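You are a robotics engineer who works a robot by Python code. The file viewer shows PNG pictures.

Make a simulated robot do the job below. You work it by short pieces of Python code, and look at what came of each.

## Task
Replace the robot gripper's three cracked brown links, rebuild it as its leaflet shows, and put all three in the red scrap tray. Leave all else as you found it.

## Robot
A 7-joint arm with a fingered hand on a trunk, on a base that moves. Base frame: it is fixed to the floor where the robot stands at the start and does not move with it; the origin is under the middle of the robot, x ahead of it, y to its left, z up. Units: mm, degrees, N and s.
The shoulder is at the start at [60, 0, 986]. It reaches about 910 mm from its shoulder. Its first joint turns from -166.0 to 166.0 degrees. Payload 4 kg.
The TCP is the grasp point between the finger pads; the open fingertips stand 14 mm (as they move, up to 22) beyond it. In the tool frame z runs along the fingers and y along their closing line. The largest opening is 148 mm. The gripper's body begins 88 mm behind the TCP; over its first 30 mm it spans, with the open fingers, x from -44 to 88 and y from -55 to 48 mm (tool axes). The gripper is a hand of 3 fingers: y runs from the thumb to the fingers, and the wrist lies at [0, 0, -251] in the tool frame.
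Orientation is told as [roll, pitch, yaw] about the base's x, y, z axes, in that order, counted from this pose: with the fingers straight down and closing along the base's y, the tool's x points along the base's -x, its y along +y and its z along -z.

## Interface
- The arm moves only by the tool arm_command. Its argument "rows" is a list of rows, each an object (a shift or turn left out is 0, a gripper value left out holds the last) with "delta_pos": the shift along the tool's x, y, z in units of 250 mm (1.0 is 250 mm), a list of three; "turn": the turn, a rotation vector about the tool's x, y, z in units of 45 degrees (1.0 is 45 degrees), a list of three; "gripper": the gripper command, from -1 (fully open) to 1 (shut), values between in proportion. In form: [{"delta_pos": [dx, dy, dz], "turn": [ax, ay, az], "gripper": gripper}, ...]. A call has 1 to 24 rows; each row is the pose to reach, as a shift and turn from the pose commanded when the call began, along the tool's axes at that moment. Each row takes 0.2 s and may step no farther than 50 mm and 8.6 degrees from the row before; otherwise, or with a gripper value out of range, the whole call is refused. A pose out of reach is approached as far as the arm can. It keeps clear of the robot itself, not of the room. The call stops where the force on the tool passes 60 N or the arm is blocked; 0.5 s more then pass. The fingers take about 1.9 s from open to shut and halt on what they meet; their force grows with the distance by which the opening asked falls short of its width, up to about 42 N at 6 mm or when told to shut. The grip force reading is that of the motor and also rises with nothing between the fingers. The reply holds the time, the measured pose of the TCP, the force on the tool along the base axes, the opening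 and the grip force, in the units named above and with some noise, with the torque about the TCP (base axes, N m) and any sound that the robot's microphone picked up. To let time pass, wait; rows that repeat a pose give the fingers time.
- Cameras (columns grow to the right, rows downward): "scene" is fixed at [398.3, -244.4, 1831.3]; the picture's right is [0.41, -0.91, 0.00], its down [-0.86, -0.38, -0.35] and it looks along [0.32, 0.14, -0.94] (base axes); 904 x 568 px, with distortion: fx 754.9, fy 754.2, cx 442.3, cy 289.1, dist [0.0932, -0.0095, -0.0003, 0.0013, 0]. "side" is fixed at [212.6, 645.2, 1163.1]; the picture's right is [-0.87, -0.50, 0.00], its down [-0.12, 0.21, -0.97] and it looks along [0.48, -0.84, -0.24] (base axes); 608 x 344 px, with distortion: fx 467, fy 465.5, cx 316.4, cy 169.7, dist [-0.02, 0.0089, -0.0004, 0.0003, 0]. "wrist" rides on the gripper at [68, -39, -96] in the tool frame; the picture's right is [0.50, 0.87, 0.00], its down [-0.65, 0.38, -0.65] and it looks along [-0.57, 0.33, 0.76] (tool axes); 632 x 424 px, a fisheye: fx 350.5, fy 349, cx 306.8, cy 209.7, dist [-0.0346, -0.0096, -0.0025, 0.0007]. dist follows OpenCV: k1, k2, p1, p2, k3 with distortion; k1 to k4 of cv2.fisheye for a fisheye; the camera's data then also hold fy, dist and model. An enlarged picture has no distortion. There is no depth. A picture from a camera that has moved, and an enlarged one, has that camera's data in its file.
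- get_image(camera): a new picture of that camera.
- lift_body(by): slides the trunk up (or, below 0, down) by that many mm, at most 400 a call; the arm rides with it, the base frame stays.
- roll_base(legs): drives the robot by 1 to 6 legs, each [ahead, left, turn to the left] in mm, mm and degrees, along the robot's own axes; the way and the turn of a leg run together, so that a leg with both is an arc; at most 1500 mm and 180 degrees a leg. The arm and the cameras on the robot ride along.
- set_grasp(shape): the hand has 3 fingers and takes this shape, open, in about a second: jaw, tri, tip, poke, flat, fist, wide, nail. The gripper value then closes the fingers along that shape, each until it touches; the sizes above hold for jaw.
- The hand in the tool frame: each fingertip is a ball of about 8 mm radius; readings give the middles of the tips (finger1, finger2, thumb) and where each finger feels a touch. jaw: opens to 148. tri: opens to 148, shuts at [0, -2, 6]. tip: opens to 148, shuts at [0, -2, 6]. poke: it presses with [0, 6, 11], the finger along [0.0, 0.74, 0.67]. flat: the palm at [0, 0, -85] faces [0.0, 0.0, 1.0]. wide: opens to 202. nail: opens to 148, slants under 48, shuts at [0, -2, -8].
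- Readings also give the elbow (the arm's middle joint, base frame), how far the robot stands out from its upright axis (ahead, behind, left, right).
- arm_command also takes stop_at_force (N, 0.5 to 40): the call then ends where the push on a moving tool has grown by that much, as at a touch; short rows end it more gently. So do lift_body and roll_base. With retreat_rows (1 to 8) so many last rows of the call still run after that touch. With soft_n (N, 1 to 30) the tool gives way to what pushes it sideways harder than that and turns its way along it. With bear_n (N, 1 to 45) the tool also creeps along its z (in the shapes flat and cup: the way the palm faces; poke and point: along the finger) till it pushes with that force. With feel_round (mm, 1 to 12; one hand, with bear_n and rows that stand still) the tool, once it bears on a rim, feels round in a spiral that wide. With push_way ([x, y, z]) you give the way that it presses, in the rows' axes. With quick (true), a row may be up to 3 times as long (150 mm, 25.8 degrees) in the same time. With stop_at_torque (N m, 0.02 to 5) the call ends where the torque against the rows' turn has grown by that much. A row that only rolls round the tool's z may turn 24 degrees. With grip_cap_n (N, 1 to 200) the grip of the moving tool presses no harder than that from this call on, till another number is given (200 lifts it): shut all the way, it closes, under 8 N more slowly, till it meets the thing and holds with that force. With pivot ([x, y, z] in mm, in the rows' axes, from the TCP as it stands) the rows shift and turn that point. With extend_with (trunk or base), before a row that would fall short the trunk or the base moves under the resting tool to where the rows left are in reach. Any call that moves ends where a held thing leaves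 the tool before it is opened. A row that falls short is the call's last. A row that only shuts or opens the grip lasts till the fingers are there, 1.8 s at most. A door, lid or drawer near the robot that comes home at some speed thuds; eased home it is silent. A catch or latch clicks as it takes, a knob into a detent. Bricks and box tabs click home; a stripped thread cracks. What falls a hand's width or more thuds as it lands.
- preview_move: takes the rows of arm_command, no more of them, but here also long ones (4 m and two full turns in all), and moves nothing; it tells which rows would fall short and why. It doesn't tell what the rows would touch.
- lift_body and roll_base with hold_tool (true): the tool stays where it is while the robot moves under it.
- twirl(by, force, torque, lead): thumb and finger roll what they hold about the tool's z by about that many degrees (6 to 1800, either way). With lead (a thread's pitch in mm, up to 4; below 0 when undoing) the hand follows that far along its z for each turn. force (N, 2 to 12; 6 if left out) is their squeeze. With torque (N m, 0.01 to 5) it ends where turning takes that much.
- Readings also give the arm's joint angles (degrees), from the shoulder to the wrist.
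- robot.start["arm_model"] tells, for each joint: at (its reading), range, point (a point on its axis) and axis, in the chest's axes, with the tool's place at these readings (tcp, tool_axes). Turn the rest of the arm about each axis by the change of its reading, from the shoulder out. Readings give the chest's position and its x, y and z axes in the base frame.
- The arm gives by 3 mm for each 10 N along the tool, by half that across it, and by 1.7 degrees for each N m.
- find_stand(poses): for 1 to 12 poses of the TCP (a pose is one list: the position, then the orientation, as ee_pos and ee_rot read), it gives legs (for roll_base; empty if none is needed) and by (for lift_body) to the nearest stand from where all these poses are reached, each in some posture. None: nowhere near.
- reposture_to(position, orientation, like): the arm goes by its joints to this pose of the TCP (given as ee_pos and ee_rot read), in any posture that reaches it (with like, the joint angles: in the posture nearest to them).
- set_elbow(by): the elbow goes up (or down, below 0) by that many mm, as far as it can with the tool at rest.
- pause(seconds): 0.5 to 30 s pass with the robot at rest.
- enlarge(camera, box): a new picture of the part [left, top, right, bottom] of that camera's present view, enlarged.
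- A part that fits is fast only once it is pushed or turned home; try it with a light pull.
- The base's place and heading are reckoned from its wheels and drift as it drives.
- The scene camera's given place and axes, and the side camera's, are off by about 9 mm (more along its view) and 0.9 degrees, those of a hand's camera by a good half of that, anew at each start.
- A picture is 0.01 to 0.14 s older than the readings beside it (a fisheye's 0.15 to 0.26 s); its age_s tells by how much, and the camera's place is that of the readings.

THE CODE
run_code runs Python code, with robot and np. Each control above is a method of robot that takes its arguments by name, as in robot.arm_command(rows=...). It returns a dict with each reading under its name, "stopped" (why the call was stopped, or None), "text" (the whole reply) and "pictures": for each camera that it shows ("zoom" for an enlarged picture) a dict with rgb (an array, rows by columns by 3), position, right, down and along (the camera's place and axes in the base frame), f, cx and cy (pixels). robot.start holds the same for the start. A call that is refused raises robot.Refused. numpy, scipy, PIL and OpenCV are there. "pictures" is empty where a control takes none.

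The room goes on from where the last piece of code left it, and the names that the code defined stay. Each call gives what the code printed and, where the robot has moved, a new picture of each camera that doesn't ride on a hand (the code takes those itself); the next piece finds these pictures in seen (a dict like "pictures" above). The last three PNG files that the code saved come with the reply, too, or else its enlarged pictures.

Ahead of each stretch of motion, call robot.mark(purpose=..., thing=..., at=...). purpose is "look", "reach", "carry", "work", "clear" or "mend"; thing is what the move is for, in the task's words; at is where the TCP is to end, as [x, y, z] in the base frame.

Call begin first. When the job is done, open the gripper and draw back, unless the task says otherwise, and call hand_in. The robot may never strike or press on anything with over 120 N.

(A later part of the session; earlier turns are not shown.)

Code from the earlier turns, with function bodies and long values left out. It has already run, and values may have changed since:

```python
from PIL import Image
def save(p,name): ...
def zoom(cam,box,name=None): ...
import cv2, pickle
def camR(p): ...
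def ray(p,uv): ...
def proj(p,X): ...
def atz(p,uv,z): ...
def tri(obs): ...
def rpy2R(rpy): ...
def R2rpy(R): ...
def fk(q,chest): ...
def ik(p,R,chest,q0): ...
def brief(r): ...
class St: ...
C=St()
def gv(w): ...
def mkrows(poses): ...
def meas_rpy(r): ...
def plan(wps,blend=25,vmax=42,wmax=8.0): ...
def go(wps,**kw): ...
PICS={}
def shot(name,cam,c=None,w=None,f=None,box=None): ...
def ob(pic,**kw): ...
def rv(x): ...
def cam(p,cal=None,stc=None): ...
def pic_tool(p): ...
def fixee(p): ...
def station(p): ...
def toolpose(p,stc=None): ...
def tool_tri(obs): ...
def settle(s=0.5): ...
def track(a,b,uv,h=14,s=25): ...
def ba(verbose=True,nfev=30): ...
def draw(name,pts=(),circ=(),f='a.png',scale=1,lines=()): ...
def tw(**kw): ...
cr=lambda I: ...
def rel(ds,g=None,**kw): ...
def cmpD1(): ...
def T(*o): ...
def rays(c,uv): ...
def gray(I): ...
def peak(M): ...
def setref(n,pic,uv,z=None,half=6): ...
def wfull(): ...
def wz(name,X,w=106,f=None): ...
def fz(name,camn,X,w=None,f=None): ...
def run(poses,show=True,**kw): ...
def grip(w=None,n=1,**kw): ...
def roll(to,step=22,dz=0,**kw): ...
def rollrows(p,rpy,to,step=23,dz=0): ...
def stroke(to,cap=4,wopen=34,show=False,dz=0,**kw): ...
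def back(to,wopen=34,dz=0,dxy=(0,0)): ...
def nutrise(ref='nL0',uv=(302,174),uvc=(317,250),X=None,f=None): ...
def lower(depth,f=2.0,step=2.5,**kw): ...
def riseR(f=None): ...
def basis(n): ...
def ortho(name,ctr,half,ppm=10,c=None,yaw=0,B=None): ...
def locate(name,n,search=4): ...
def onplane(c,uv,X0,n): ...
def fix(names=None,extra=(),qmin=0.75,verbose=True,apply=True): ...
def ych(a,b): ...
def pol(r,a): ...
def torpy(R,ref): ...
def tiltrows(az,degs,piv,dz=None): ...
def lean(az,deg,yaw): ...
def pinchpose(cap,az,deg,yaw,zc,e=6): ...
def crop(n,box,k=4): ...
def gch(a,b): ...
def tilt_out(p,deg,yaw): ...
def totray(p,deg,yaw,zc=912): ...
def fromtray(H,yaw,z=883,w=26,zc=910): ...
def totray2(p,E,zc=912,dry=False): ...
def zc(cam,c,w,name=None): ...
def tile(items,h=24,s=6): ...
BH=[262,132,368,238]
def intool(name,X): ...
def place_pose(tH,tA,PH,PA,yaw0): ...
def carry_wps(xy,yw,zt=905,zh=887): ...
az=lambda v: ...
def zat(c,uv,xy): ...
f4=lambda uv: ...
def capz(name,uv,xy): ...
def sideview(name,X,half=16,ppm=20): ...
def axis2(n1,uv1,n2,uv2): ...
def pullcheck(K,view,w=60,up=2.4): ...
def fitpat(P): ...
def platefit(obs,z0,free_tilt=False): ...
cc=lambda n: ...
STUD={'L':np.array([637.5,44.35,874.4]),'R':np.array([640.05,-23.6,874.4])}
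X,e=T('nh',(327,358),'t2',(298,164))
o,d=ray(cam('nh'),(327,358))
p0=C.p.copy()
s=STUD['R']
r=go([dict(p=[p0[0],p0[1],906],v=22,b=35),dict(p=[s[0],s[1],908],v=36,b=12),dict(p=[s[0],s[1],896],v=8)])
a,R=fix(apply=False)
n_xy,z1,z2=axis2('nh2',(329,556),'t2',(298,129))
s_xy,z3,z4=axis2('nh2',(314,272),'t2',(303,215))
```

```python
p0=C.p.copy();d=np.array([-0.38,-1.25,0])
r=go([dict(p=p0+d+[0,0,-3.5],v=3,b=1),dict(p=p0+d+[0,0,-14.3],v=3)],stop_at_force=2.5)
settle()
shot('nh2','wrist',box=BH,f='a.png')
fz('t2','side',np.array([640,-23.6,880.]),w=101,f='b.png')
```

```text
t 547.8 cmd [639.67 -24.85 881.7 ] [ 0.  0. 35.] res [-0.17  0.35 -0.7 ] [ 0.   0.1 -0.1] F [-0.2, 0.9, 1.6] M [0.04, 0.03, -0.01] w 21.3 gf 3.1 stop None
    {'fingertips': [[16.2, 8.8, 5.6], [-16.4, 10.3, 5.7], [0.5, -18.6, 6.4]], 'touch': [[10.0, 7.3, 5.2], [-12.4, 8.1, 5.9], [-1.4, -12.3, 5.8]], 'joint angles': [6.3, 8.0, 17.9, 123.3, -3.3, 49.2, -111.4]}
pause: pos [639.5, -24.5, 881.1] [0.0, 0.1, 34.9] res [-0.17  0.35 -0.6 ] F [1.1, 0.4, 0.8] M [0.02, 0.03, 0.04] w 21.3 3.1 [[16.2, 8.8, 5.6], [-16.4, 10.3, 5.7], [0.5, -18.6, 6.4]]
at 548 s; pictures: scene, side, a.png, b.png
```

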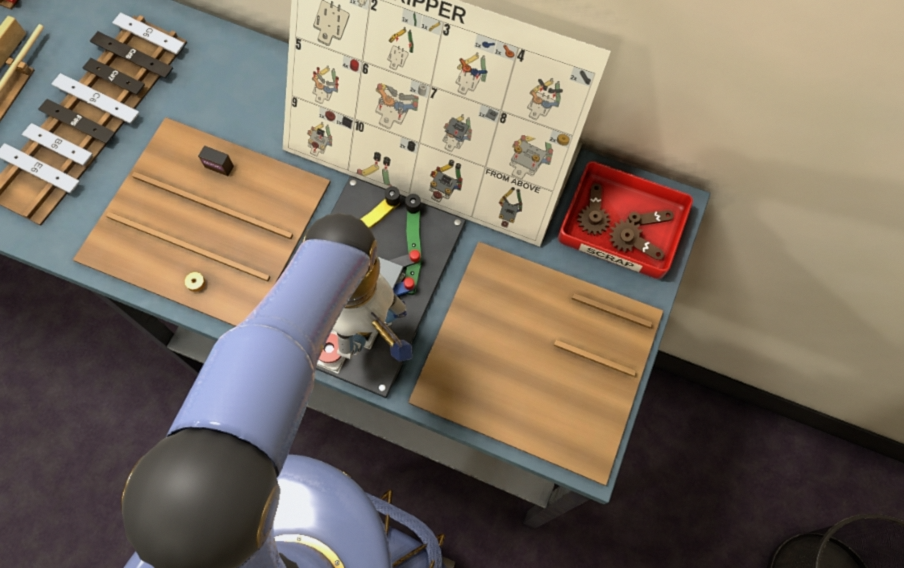

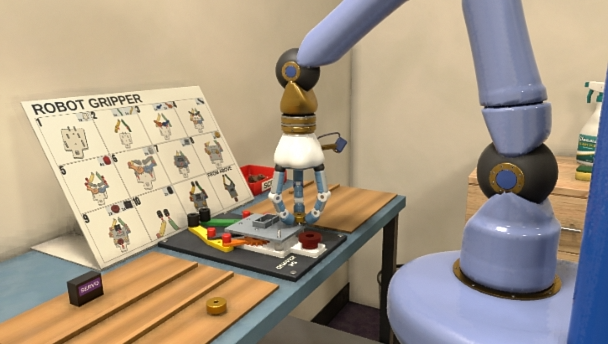

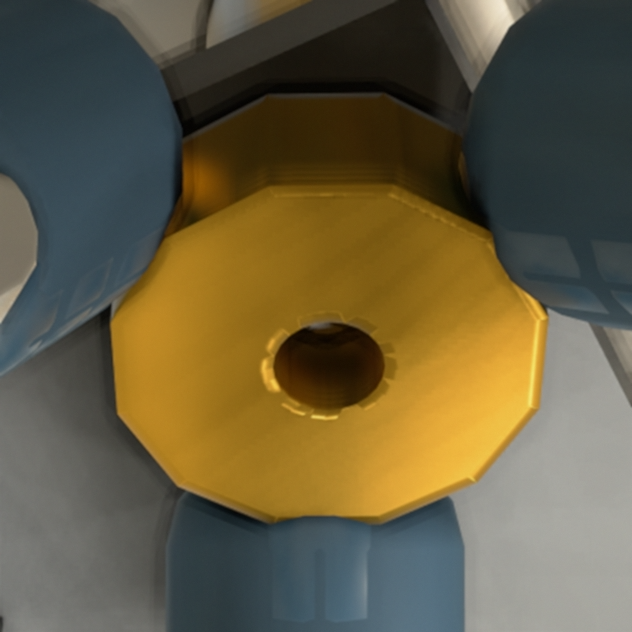

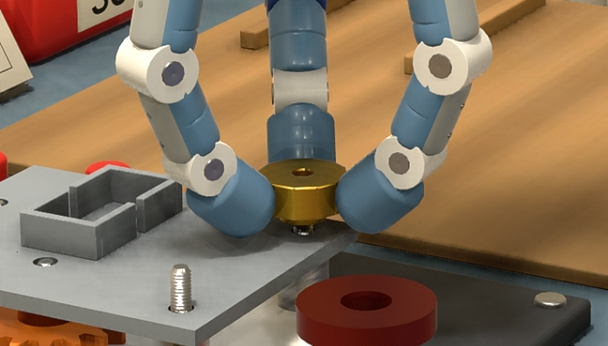

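```python
print(zat(cam('t2'),(302,172),STUD['R'][:2]))
def turnrows(to,dz,t=(0,0),step=23):
    rows=rollrows(C.p,C.rpy,to,step=step,dz=dz);t=np.r_[t,0];ax=C.p+rpy2R(C.rpy)@t
    return [(np.r_[(ax-rpy2R(a)@t)[:2],p[2]],a,None) for p,a,g in rows]
robot.mark(purpose='work',thing='right nut',at=[640.05,-23.6,878.6])
r=run(turnrows(-225,-0.9,t=(-0.9,1.1)),stop_at_torque=0.15)
fz('t2','side',np.array([640,-23.6,880.]),w=101,f='b.png')
shot('nh2','wrist',box=BH,f='a.png')
```

```text
[640.11 -23.56 880.8 ]
t 551.3 cmd [641.19 -23.29 880.8 ] [   0.    0. -225.] res [-0.19  0.29 -0.9 ] [-0.1 -0.1 -0.1] F [0.5, -1.5, 1.2] M [-0.03, 0.0, 0.02] w 21.3 gf 3.0 stop None
    {'fingertips': [[16.3, 9.1, 6.1], [-18.1, 11.0, 5.6], [-0.5, -17.2, 6.1]], 'touch': [[8.5, 7.0, 6.4], [-13.0, 6.9, 6.0], [-2.5, -12.2, 6.5]], 'joint angles': [-15.9, 7.9, -5.8, 123.2, 1.3, 49.0, 144.3]}
at 551 s; pictures: scene, side, b.png, a.png
```

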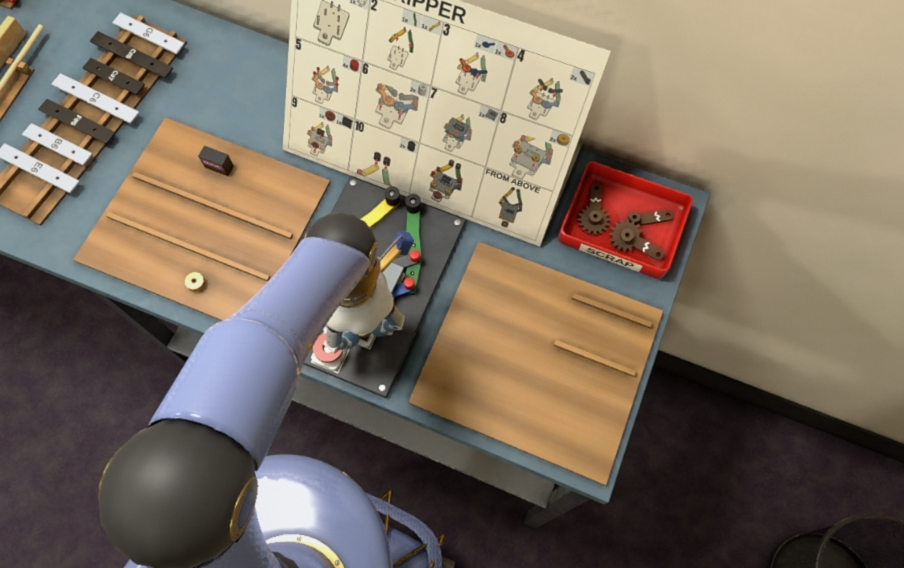

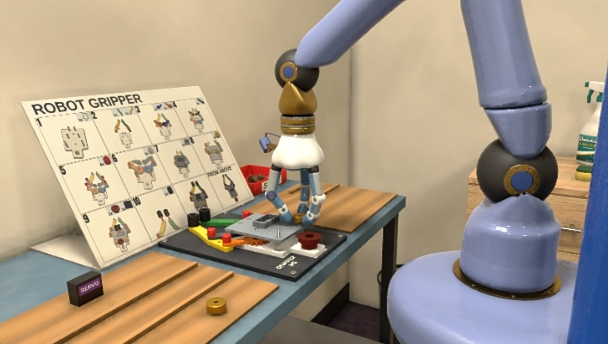

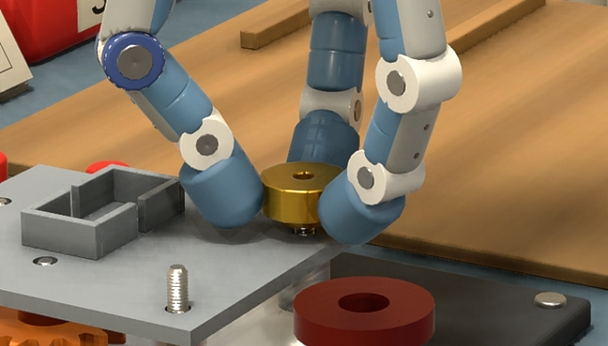

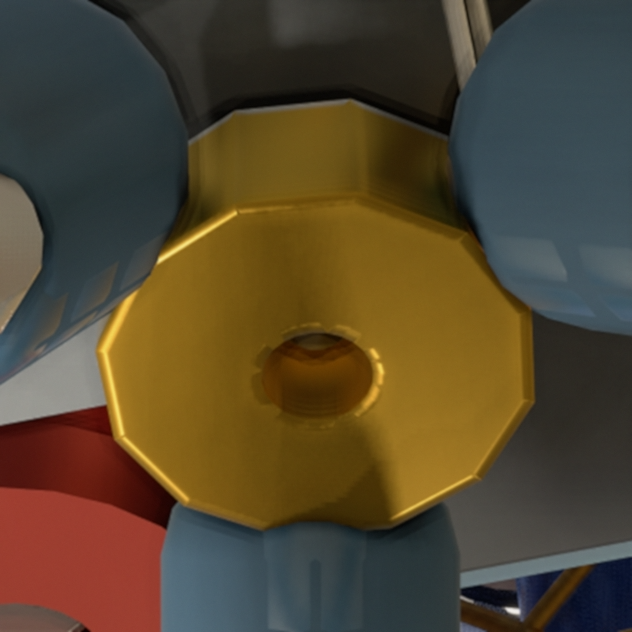

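```python
def nuth(K='R',f=None):
    fz('t2','side',np.r_[STUD[K][:2],880.],w=101,f=f);return PICS['t2']
def cycle(K,z,frm=125,to=-235,cap=3.5,dz=-0.8,tq=0.15,w=33):
    s=STUD[K];back(frm,wopen=w,dz=z-C.p[2],dxy=s[:2]-C.p[:2])
    r=grip(n=1,grip_cap_n=cap,show=False)
    r=run(turnrows(to,dz),stop_at_torque=tq,show=False)
    print('t',r['time_s'],'z',C.p[2].round(1),'pos',r['ee_pos'],'yaw',C.rpy[2].round(0),'F',r['wrist_force'],'M',r['moment'],'w',r['gripper_width'],r['gripper_force'],r['joint angles'],r['stopped'],r.get('heard'))
    return r
STUD['R']=np.array([640.3,-23.4,874.4])
r=cycle('R',881.6,frm=120,to=-235)
nuth('R','b.png');shot('nh2','wrist',box=BH,f='a.png')
```

```text
t 561.6 z 880.8 pos [640.1, -23.0, 878.9] yaw -235.0 F [0.2, -0.1, -0.1] M [-0.02, 0.01, 0.05] w 22.6 2.5 [10.4, 8.3, 22.5, 123.5, -4.0, 48.7, 159.4] None None
at 562 s; pictures: scene, side, b.png, a.png
```

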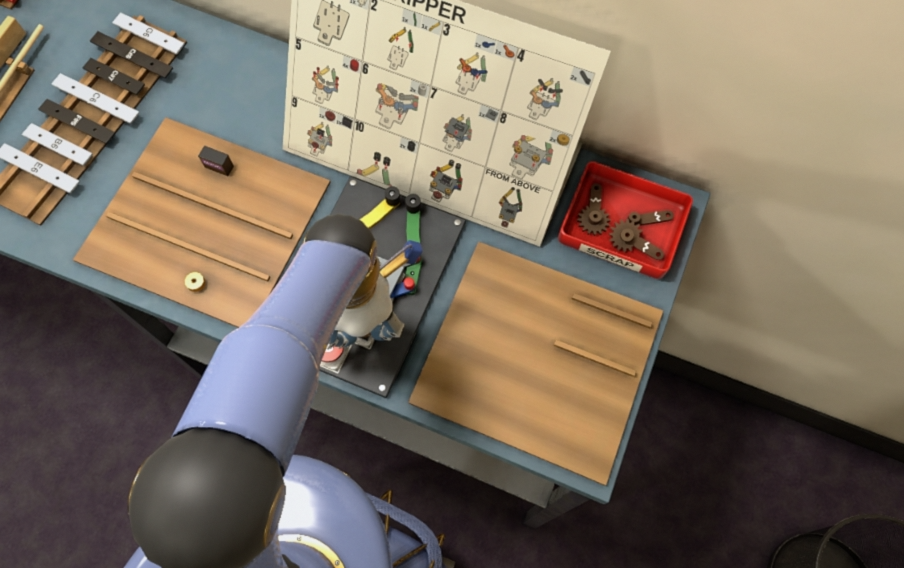

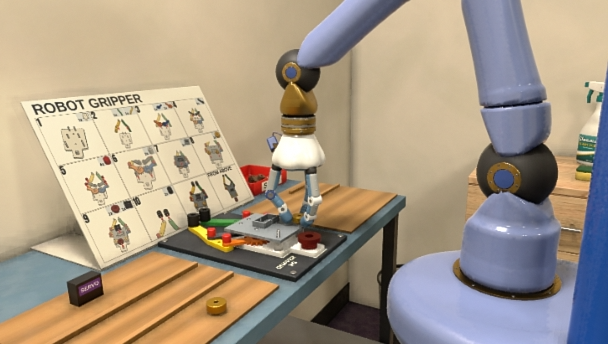

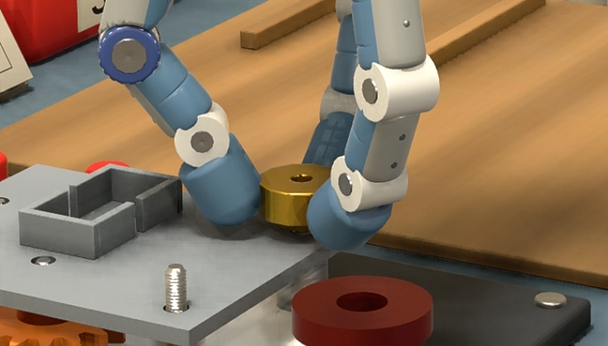

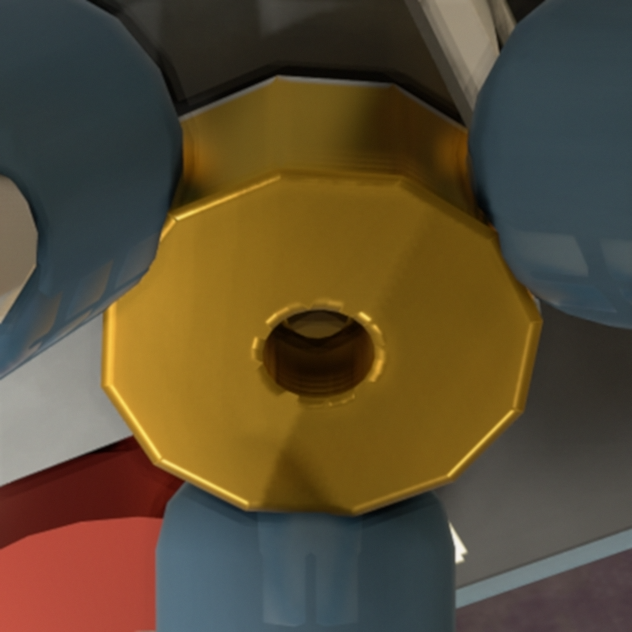

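```python
r=cycle('R',880.8,frm=120,to=-235)
nuth('R');a=crop('t2',(240,140,360,260),4)
if not r['stopped']:
    r=cycle('R',880.1,frm=120,to=-235)
nuth('R');b=crop('t2',(240,140,360,260),4)
Image.fromarray(np.hstack([a,b])).save('b.png');shot('nh2','wrist',box=BH,f='a.png')
save(PICS['nR0'],'c.png')
```

```text
t 571.4 z 880.0 pos [641.1, -23.5, 878.0] yaw -235.0 F [0.8, 0.7, -0.3] M [0.01, 0.0, 0.04] w 20.9 2.5 [11.2, 8.6, 23.5, 123.4, -4.5, 48.8, 160.0] None None
t 581.2 z 879.3 pos [641.4, -22.0, 878.2] yaw -235.0 F [-0.7, 0.3, 0.2] M [0.03, 0.04, 0.05] w 23.9 2.9 [11.5, 8.6, 23.6, 123.5, -4.1, 48.6, 159.4] None None
at 581 s; pictures: scene, side, b.png, a.png, c.png
```

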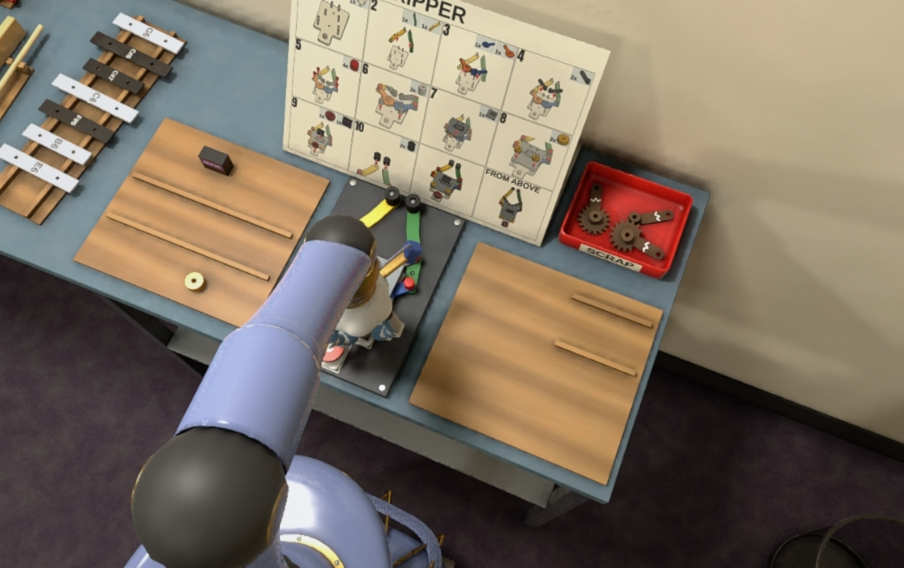

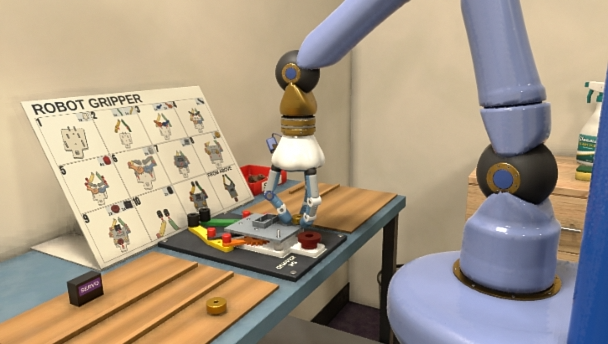

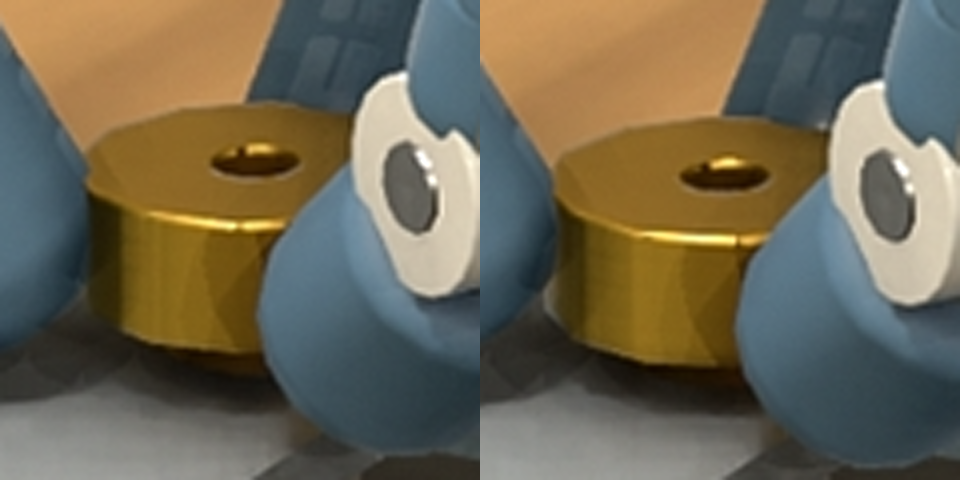

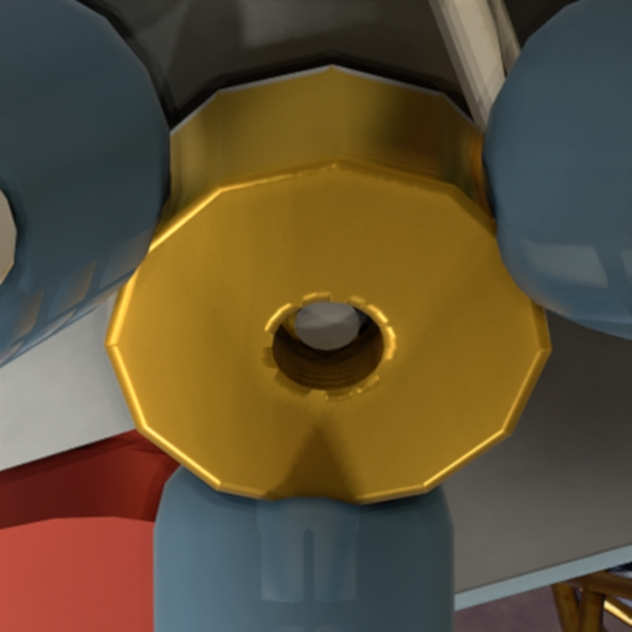

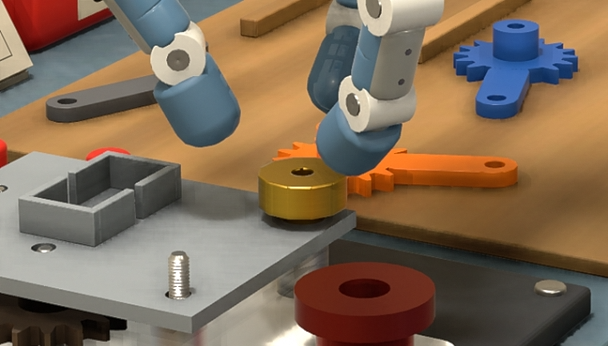

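```python
print(zat(cam('t2'),(301,183.5),STUD['R'][:2]),zat(cam('nR0'),(302,171),STUD['R'][:2]))
r=cycle('R',879.4,frm=120,to=-235,cap=5,tq=0.14,dz=-0.6)
nuth('R','b.png');shot('nh2','wrist',box=BH,f='a.png')
```

```text
[640.37 -23.35 877.21] [640.12 -23.51 877.33]
t 591.1 z 878.8 pos [640.2, -23.2, 877.7] yaw -235.0 F [0.2, -1.1, 0.4] M [-0.01, -0.04, 0.04] w 20.6 5.0 [10.4, 8.5, 22.3, 123.6, -3.8, 48.3, 158.9] None None
at 591 s; pictures: scene, side, b.png, a.png
```

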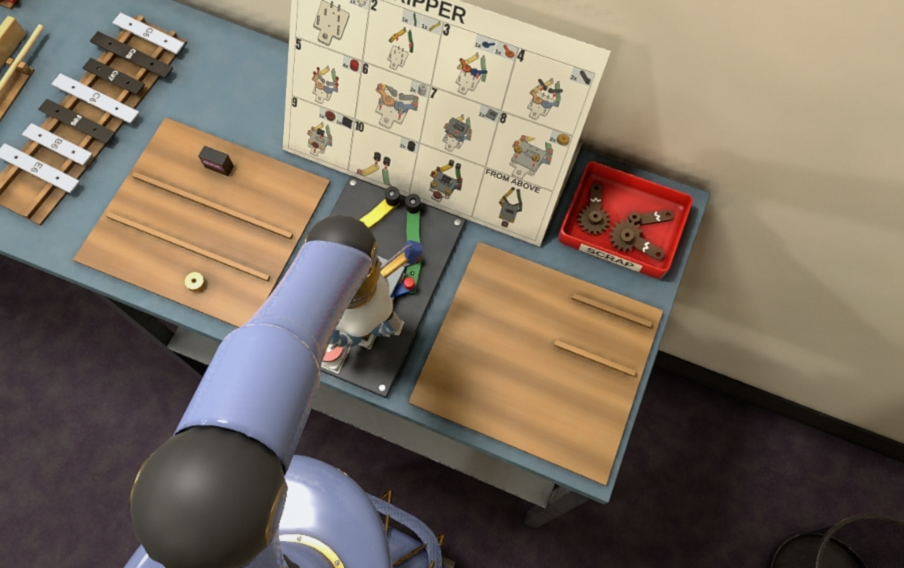

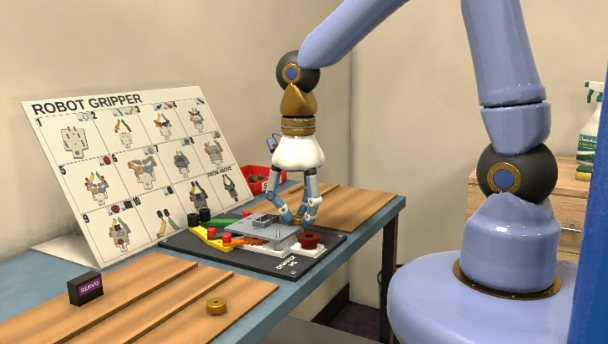

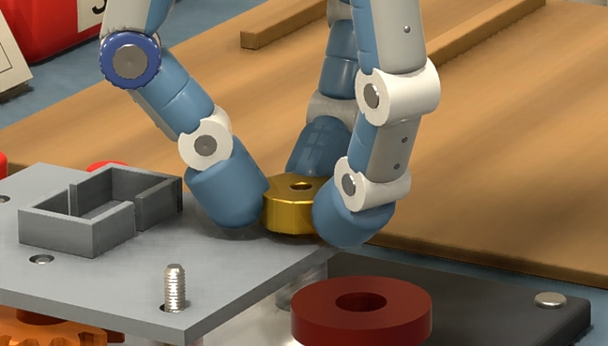

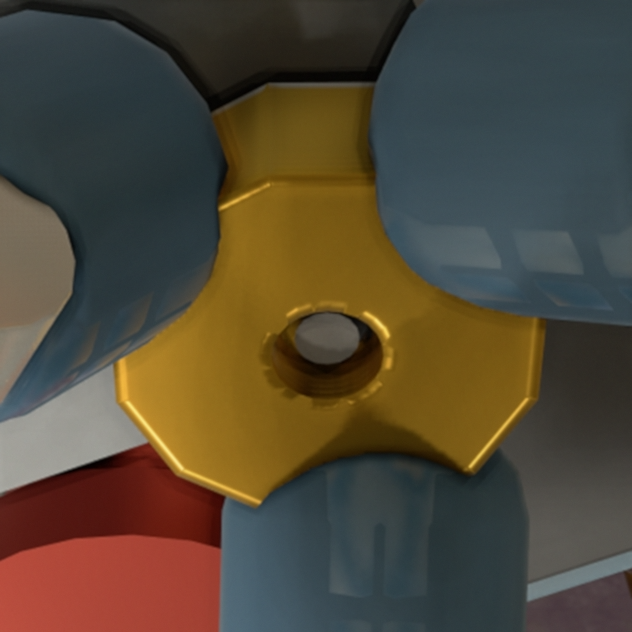

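```python
r=settle(0.5);print(r['text'])
print(zat(cam('t2'),(301,186.2),STUD['R'][:2]))
for nm in ('D1','D2','D6','nL0'):
    c=cam(nm);print(nm,proj(c,np.r_[640.2,-23.6,876.5]))
ims=[sideview(n,np.r_[640.3,-23.5,870.],half=16,ppm=14) for n in ('D2','nR0','t2')]
Image.fromarray(np.hstack(ims)).save('a.png')
shot('nh3','wrist',box=BH,f='b.png')
```

```text
pause: pos [640.0, -23.3, 877.8] [-0.4, -0.2, 125.4] res [-0.3  0.1 -1. ] F [-1.3, -2.1, 1.6] M [-0.01, -0.06, 0.07] w 19.0 5.2 [[12.4, 8.3, 4.9], [-11.9, 11.2, 5.8], [-0.8, -17.1, 6.2]]
time_s: 591.6
ee_pos: [640.0, -23.3, 877.8]
ee_rot: [-0.4, -0.2, 125.4]
wrist_force: [-1.3, -2.1, 1.6]
mean force: [-1.38, -1.6, 0.95]
moment: [-0.01, -0.06, 0.07]
gripper_width: 19.0
gripper_force: 5.2
shape: jaw
fingertips: [[12.4, 8.3, 4.9], [-11.9, 11.2, 5.8], [-0.8, -17.1, 6.2]]
touch: [[9.4, 5.5, 5.2], [-11.4, 8.9, 5.3], [0.3, -12.8, 6.0]]
joint angles: [10.4, 8.5, 22.3, 123.7, -3.9, 48.3, 158.8]
elbow: [380.9, -88.6, 1314.4]
trunk travel left (down, up): [-422.0, 168.0]
robot x, y, heading: [235.4, -84.5, 0.4]
stands out: [504.0, 351.0, 313.0, 314.0]
chest position: [236.7, -86.3, 986.6]
chest axes: [[1.0, -0.0008, 0.0001], [0.0008, 1.0, 0.0001], [-0.0001, -0.0001, 1.0]]
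[640.38 -23.35 876.37]
D1 [658.58  98.24]
D2 [354.53  70.73]
D6 [861.59 104.68]
nL0 [428.43 100.97]
at 592 s; pictures: scene, side, a.png, b.png
```

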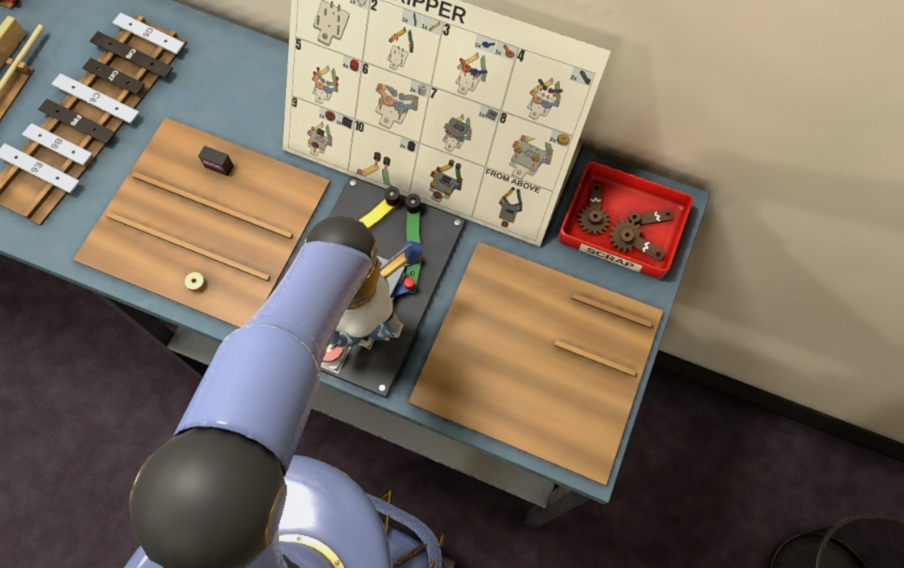

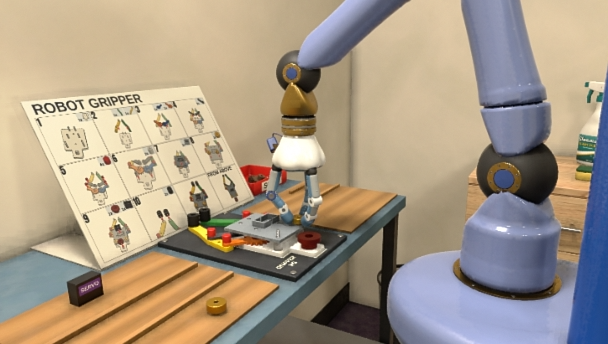

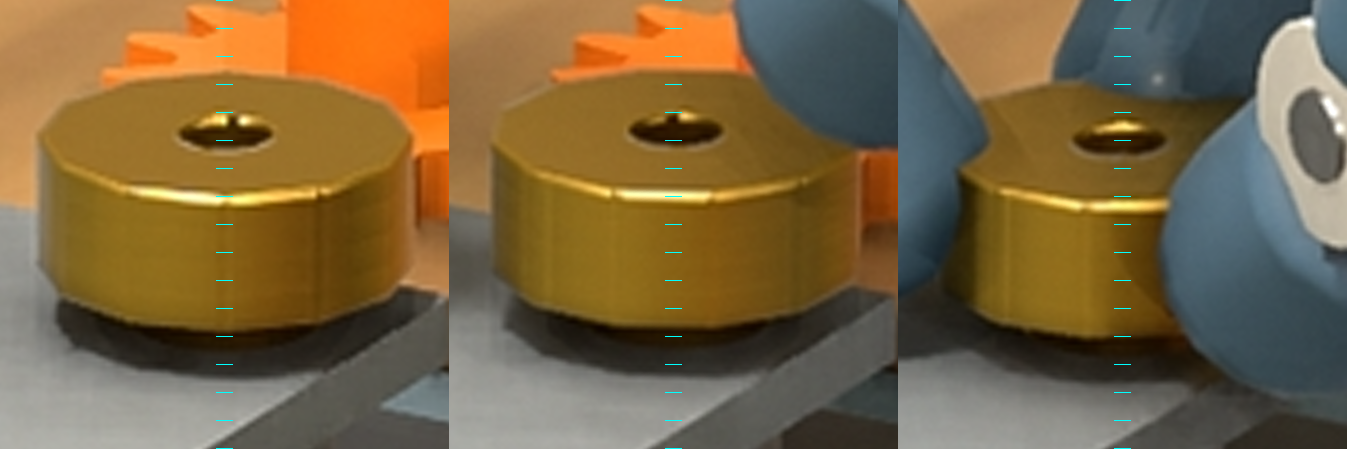

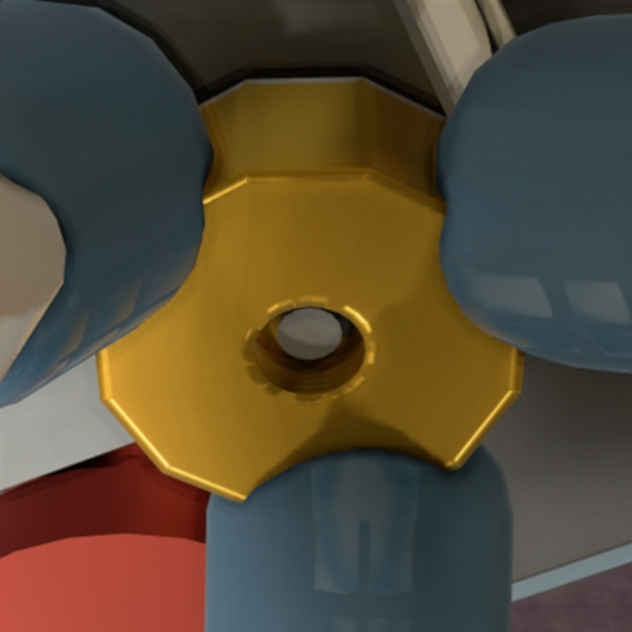

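```python
s=STUD['R'];back(-140,wopen=33,dz=879.2-C.p[2],dxy=s[:2]-C.p[:2])
PICS['k0']=nuth('R');shot('k0w','wrist',box=BH)
r=grip(n=1,grip_cap_n=7)
r=run(turnrows(-215,-0.1,step=10),stop_at_torque=0.12)
PICS['k1']=nuth('R');shot('k1w','wrist',box=BH)
ims=[sideview(n,np.r_[640.3,-23.5,870.],half=16,ppm=14) for n in ('D2','k0','k1')]
Image.fromarray(np.hstack(ims)).save('a.png')
ims=[ortho(n,np.r_[640.3,-23.5,876.4],20,14) for n in ('k0w','k1w')]
Image.fromarray(np.hstack(ims)).save('b.png')
```

```text
t 596.0 cmd [640.3 -23.4 879.2] [   0.    0. -140.] res [ 0.7 -0.3 -0.9] [0.  0.2 0.1] F [0.6, 0.1, 1.2] M [0.0, 0.0, 0.01] w 22.2 gf 6.5 stop None
    {'mean force': [0.11, -0.36, 0.17], 'fingertips': [[16.7, 9.3, 6.2], [-16.3, 8.8, 5.9], [-0.3, -18.8, 6.1]], 'touch': [[10.9, 5.2, 5.8], [-12.0, 5.0, 6.6], [1.2, -12.7, 6.6]], 'joint angles': [22.0, 9.4, 35.2, 123.6, -7.1, 48.8, 67.3]}
t 599.1 cmd [640.3 -23.4 879.1] [   0.    0. -215.] res [ 1.1 -1.5 -2.1] [-0.2 -0.1  0.2] F [0.2, -2.7, -0.9] M [0.0, -0.02, 0.06] w 19.5 gf 6.9 stop None
    {'fingertips': [[13.2, 3.8, 6.1], [-11.6, 11.0, 4.5], [-0.3, -15.3, 4.3]], 'touch': [[10.1, 4.7, 4.3], [-9.0, 10.8, 4.9], [-0.5, -13.0, 4.8]], 'joint angles': [12.3, 8.6, 24.5, 123.4, -4.6, 48.7, 139.7]}
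at 599 s; pictures: scene, side, a.png, b.png
```

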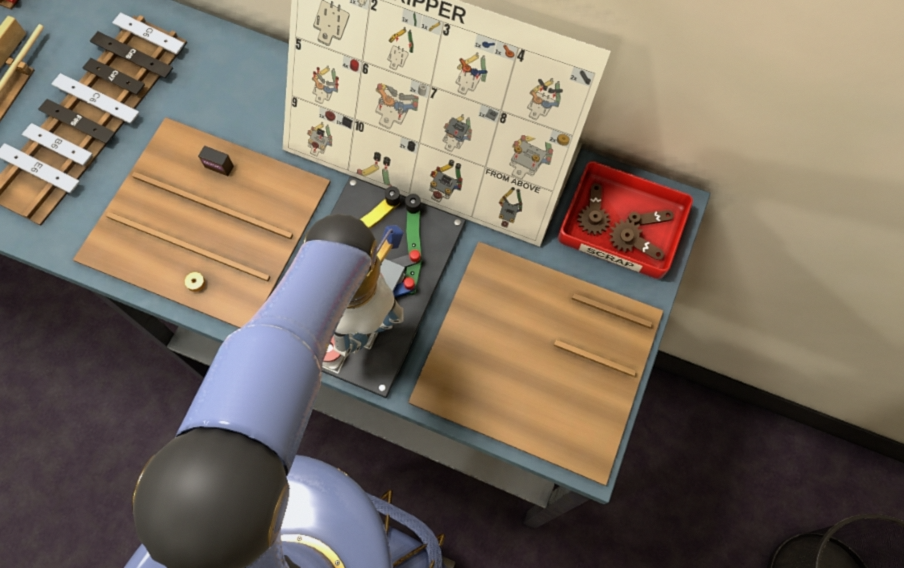

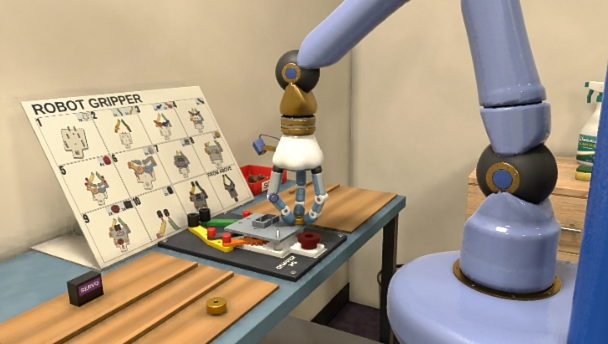

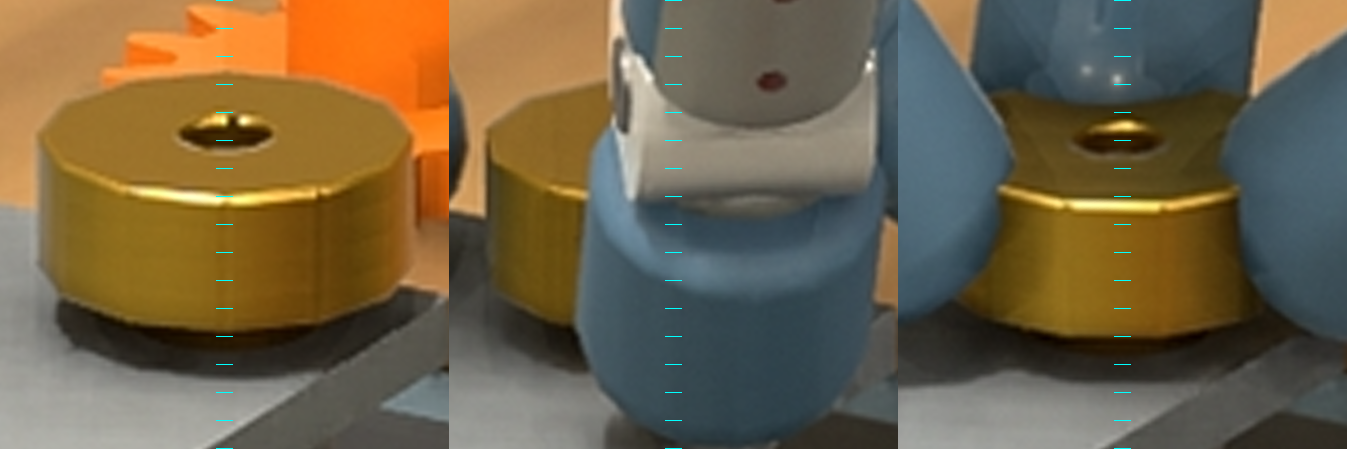

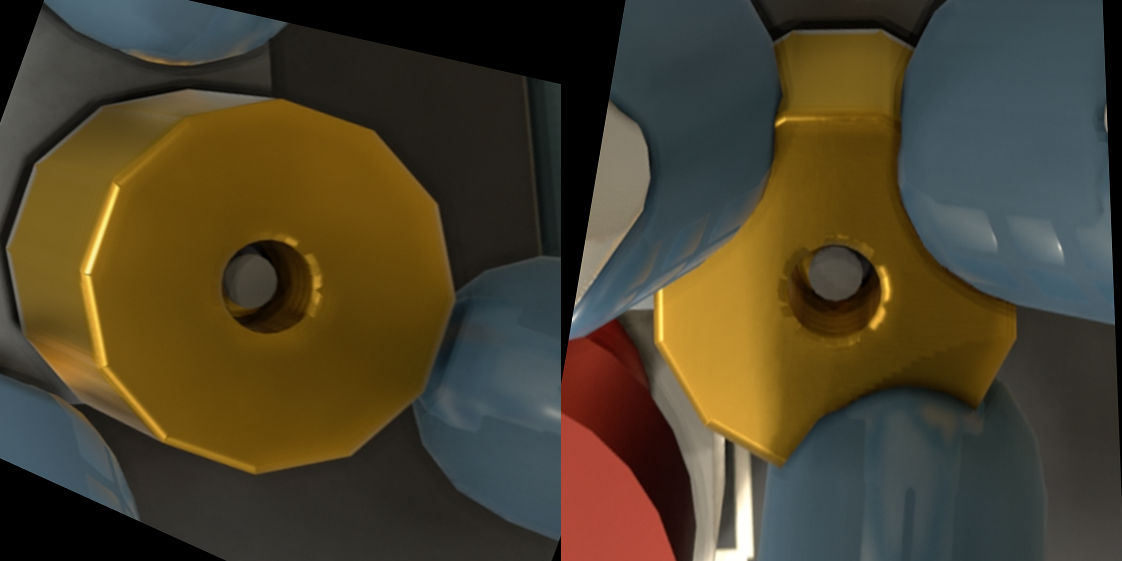

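```python
shot('k1x','wrist',box=BH)
def up(n,c,h=70,k=6): return crop(n,(int(c[0]-h),int(c[1]-h),int(c[0]+h),int(c[1]+h)),3)
ims=[]
for n in ('nh3','k0w','k1w','k1x'):
    im=np.asarray(PICS[n]['rgb']).astype(int);sat=im.max(2)-im.min(2);m=(sat<28)&(im.mean(2)>70);m[:270]=0;m[400:]=0;m[:,:250]=0;m[:,390:]=0
    ys,xs=np.nonzero(m);c=(xs.mean(),ys.mean());print(n,np.round(c,1),len(xs));ims.append(up(n,(c[0],c[1]+15)))
Image.fromarray(np.vstack([np.hstack(ims[:2]),np.hstack(ims[2:])])).save('a.png')
save(PICS['k1x'],'b.png')
```

```text
nh3 [311.1 327.6] 1792
code222:6: RuntimeWarning: Mean of empty slice.
  ys,xs=np.nonzero(m);c=(xs.mean(),ys.mean());print(n,np.round(c,1),len(xs));ims.append(up(n,(c[0],c[1]+15)))
numpy/_core/_methods.py:144: RuntimeWarning: invalid value encountered in scalar divide
  ret = ret.dtype.type(ret / rcount)
k0w [nan nan] 0
Traceback (most recent call last):
  File "code222", line 6, in <module>
    ys,xs=np.nonzero(m);c=(xs.mean(),ys.mean());print(n,np.round(c,1),len(xs));ims.append(up(n,(c[0],c[1]+15)))
                                                                                          ~~^^^^^^^^^^^^^^^^^^
  File "code222", line 2, in up
    def up(n,c,h=70,k=6): return crop(n,(int(c[0]-h),int(c[1]-h),int(c[0]+h),int(c[1]+h)),3)
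                                         ~~~^^^^^^^^
ValueError: cannot convert float NaN to integer
at 599 s; pictures: 1537_zoom.png
```

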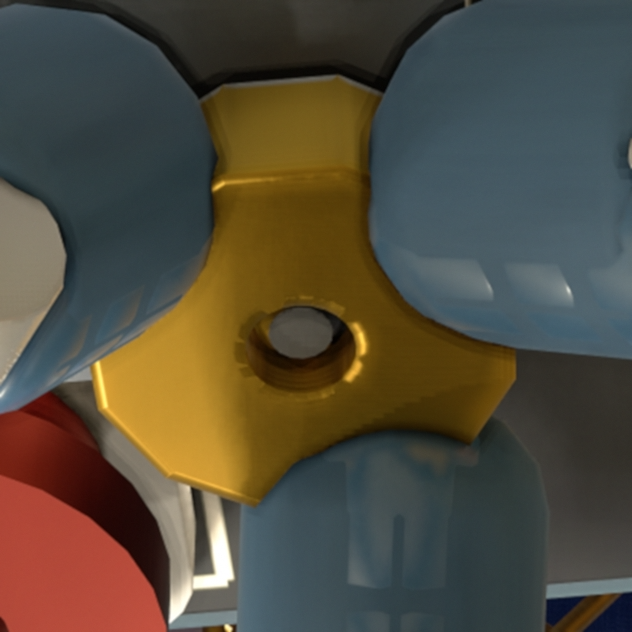

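```python
def up(n,c,h=66,k=5):
    im=np.asarray(PICS[n]['rgb']).astype('uint8');M=np.array([[k,0,h*k-c[0]*k],[0,k,h*k-c[1]*k]],float)
    t=cv2.warpAffine(im,M,(2*h*k,2*h*k),flags=cv2.INTER_CUBIC);t=np.clip(255*(t/255.)**0.6*1.15,0,255).astype('uint8')
    for y in range(0,2*h*k,10*k): cv2.line(t,(h*k-10,y),(h*k+10,y),(0,255,255),1)
    return t
Image.fromarray(np.hstack([up('nh3',(310,349)),up('k1x',(302,348))])).save('a.png')
def prof(n,c):
    im=np.asarray(PICS[n]['rgb']).astype(float);col=im[c[1]-55:c[1]+55,c[0]-3:c[0]+4].mean(1);return col
for n,c in (('nh3',(310,349)),('k1x',(302,348))):
    col=prof(n,c);print(n);print('B',col[:,2].round(0).astype(int).tolist());print('R',col[:,0].round(0).astype(int).tolist())
```

```text
nh3
B [26, 30, 34, 36, 38, 37, 34, 31, 28, 31, 36, 37, 30, 32, 54, 74, 81, 81, 79, 78, 78, 78, 78, 79, 80, 83, 83, 84, 84, 85, 85, 86, 85, 84, 84, 84, 83, 82, 82, 82, 82, 82, 81, 81, 81, 81, 80, 78, 75, 71, 66, 59, 55, 54, 55, 55, 55, 55, 55, 54, 54, 53, 53, 53, 45, 27, 10, 2, 1, 1, 1, 1, 0, 1, 1, 2, 4, 3, 2, 2, 2, 4, 5, 3, 2, 4, 5, 6, 5, 2, 1, 3, 5, 6, 5, 1, 1, 3, 4, 4, 6, 10, 11, 9, 8, 6, 8, 15, 18, 17]
R [141, 149, 156, 161, 163, 159, 151, 140, 130, 123, 118, 106, 80, 64, 73, 88, 94, 95, 93, 92, 92, 91, 92, 93, 96, 98, 99, 100, 102, 103, 103, 104, 102, 102, 102, 101, 102, 101, 100, 99, 100, 99, 99, 98, 98, 99, 97, 96, 93, 90, 84, 78, 74, 73, 74, 74, 75, 74, 74, 74, 74, 73, 73, 73, 64, 46, 28, 20, 18, 18, 18, 17, 17, 20, 25, 31, 37, 39, 41, 43, 47, 52, 55, 54, 53, 56, 60, 61, 60, 56, 55, 59, 63, 65, 63, 58, 57, 61, 67, 74, 83, 92, 97, 96, 93, 93, 98, 110, 117, 117]
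k1x
B [11, 12, 15, 21, 25, 22, 16, 15, 17, 21, 27, 33, 31, 22, 29, 49, 56, 55, 53, 52, 53, 54, 54, 54, 56, 59, 61, 63, 65, 66, 67, 67, 67, 68, 69, 68, 69, 68, 69, 69, 68, 68, 68, 68, 69, 69, 69, 68, 67, 66, 66, 65, 65, 63, 61, 60, 60, 59, 59, 59, 59, 60, 60, 59, 50, 33, 14, 3, 2, 2, 2, 0, 0, 0, 1, 2, 4, 3, 3, 1, 3, 4, 5, 3, 3, 3, 6, 6, 5, 2, 3, 5, 6, 7, 4, 1, 1, 4, 4, 6, 11, 13, 12, 11, 12, 14, 16, 16, 15, 13]
R [99, 102, 109, 118, 123, 117, 104, 96, 92, 90, 90, 86, 72, 49, 45, 61, 67, 67, 65, 63, 64, 65, 66, 66, 68, 72, 75, 77, 79, 80, 81, 82, 82, 82, 83, 82, 83, 82, 83, 83, 83, 83, 83, 83, 83, 84, 84, 83, 82, 81, 81, 81, 81, 79, 78, 77, 77, 77, 77, 76, 76, 77, 79, 78, 71, 57, 42, 34, 34, 34, 33, 31, 32, 36, 43, 50, 56, 59, 60, 61, 65, 70, 72, 71, 71, 72, 76, 76, 73, 70, 70, 74, 76, 77, 72, 67, 68, 74, 80, 87, 97, 103, 103, 103, 105, 108, 112, 114, 111, 106]
at 599 s; pictures: a.png
```

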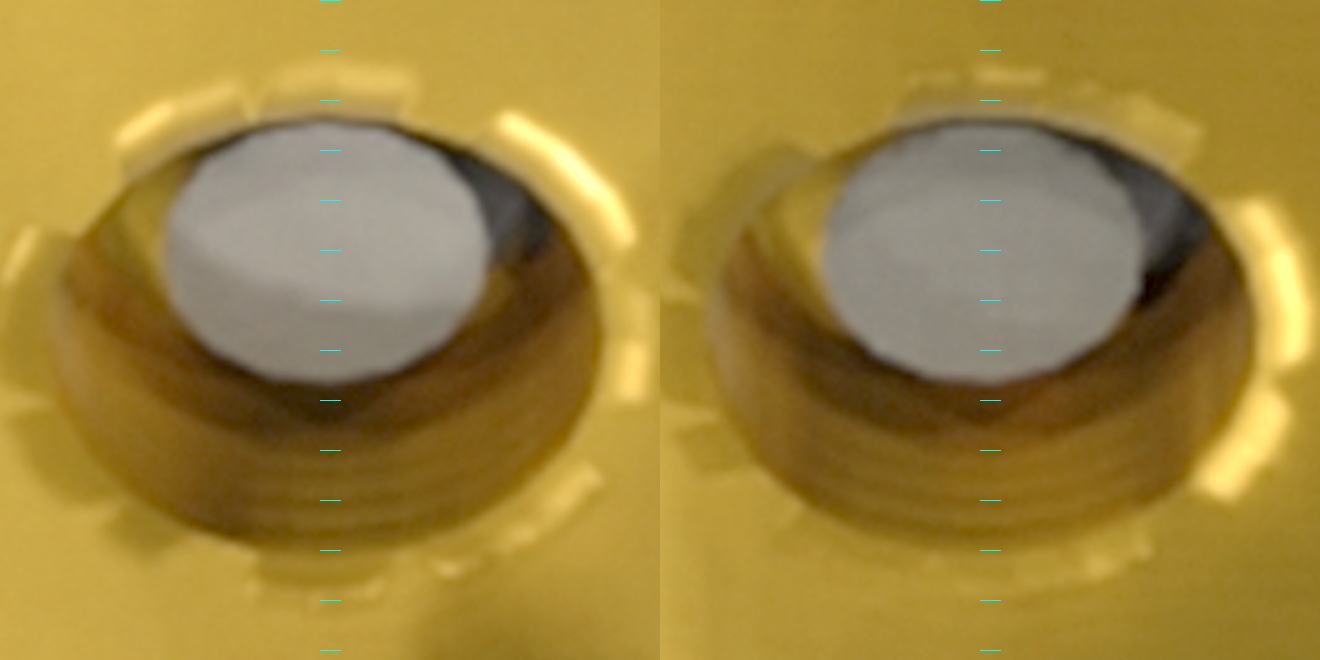

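```python
c=cam('nP_S');ctr=atz(c,(328.5,222),841.5)
an=[az(atz(c,uv,841.5)-ctr) for uv in ((340,169.5),(366,177.5),(383,199),(385,226),(371,253),(349,271),(319,276),(293,267),(276,246),(273,218),(287,191),(310,174))]
print(np.round(np.array(an)%30,0));ph=np.degrees(np.angle(np.exp(1j*np.radians(an)*12).mean()))/12;print('corner phase',ph)
yw=ph+15-150;yw-=30*round((yw+85)/30);print(yw)
NL=np.array([611.2,230.3,841.5])
robot.mark(purpose='clear',thing='right nut',at=[640.3,-23.4,905.])
r=run([(C.p.copy(),C.rpy.copy(),gv(34))],grip_cap_n=3.5)
PICS['k2']=nuth('R');shot('k2w','wrist',box=BH)
robot.mark(purpose='reach',thing='left nut',at=[float(NL[0]),float(NL[1]),843.6])
p0=C.p.copy()
r=go([dict(p=[p0[0],p0[1],908],yaw=-205,v=18,b=12),dict(p=[NL[0]+5,NL[1]-30,903],yaw=yw-12,w=38,v=40,b=25),dict(p=[NL[0],NL[1],866],yaw=yw,w=38,v=16)],wmax=8.4)
settle()
PICS['nLh']=wfull();save(PICS['nLh'],'b.png')
fz('S29','scene',np.array([680,10,862.]),w=150,f='c.png')
PICS['k3']=nuth('R')
ims=[sideview(n,np.r_[640.3,-23.5,870.],half=16,ppm=14) for n in ('D2','k2','k3')]
Image.fromarray(np.hstack(ims)).save('a.png')
```

```text
[20. 21. 20. 20. 19. 21. 22. 23. 22. 20. 18. 20.]
corner phase -9.386418375121366
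-84.38641837512137
t 600.6 cmd [640.3 -23.4 879.1] [   0.    0. -215.] res [-1.1  0.3 -1.7] [-0.2  0.   0.5] F [0.0, -1.1, 0.2] M [0.0, 0.0, 0.0] w 32.4 gf 0.0 stop None
    {'mean force': [0.53, -1.17, 0.1], 'fingertips': [[21.8, 11.5, 6.1], [-21.3, 12.8, 5.7], [0.1, -25.7, 5.8]], 'joint angles': [12.2, 8.6, 24.6, 123.5, -4.6, 48.7, 139.8]}
t 604.7 cmd [611.2 230.3 866. ] [  0.     0.   -84.39] res [-1.4 -1.  -1. ] [ 0.   -0.3   0.19] F [1.1, -0.4, -0.9] M [0.02, 0.05, 0.01] w 36.3 gf 0.1 stop None
    {'fingertips': [[23.3, 13.2, 5.4], [-23.1, 13.5, 6.8], [0.4, -26.4, 5.9]], 'joint angles': [-8.1, 31.5, 49.3, 103.7, -28.0, 58.0, 62.7]}
pause: pos [609.7, 229.1, 865.3] [-0.1, -0.2, -84.2] res [-1.5 -1.2 -0.7] F [-0.4, -0.1, 1.0] M [0.0, 0.0, 0.02] w 36.3 0.0 [[23.3, 13.2, 5.4], [-23.1, 13.5, 6.8], [0.4, -26.4, 5.9]]
at 605 s; pictures: scene, side, b.png, c.png, a.png
```

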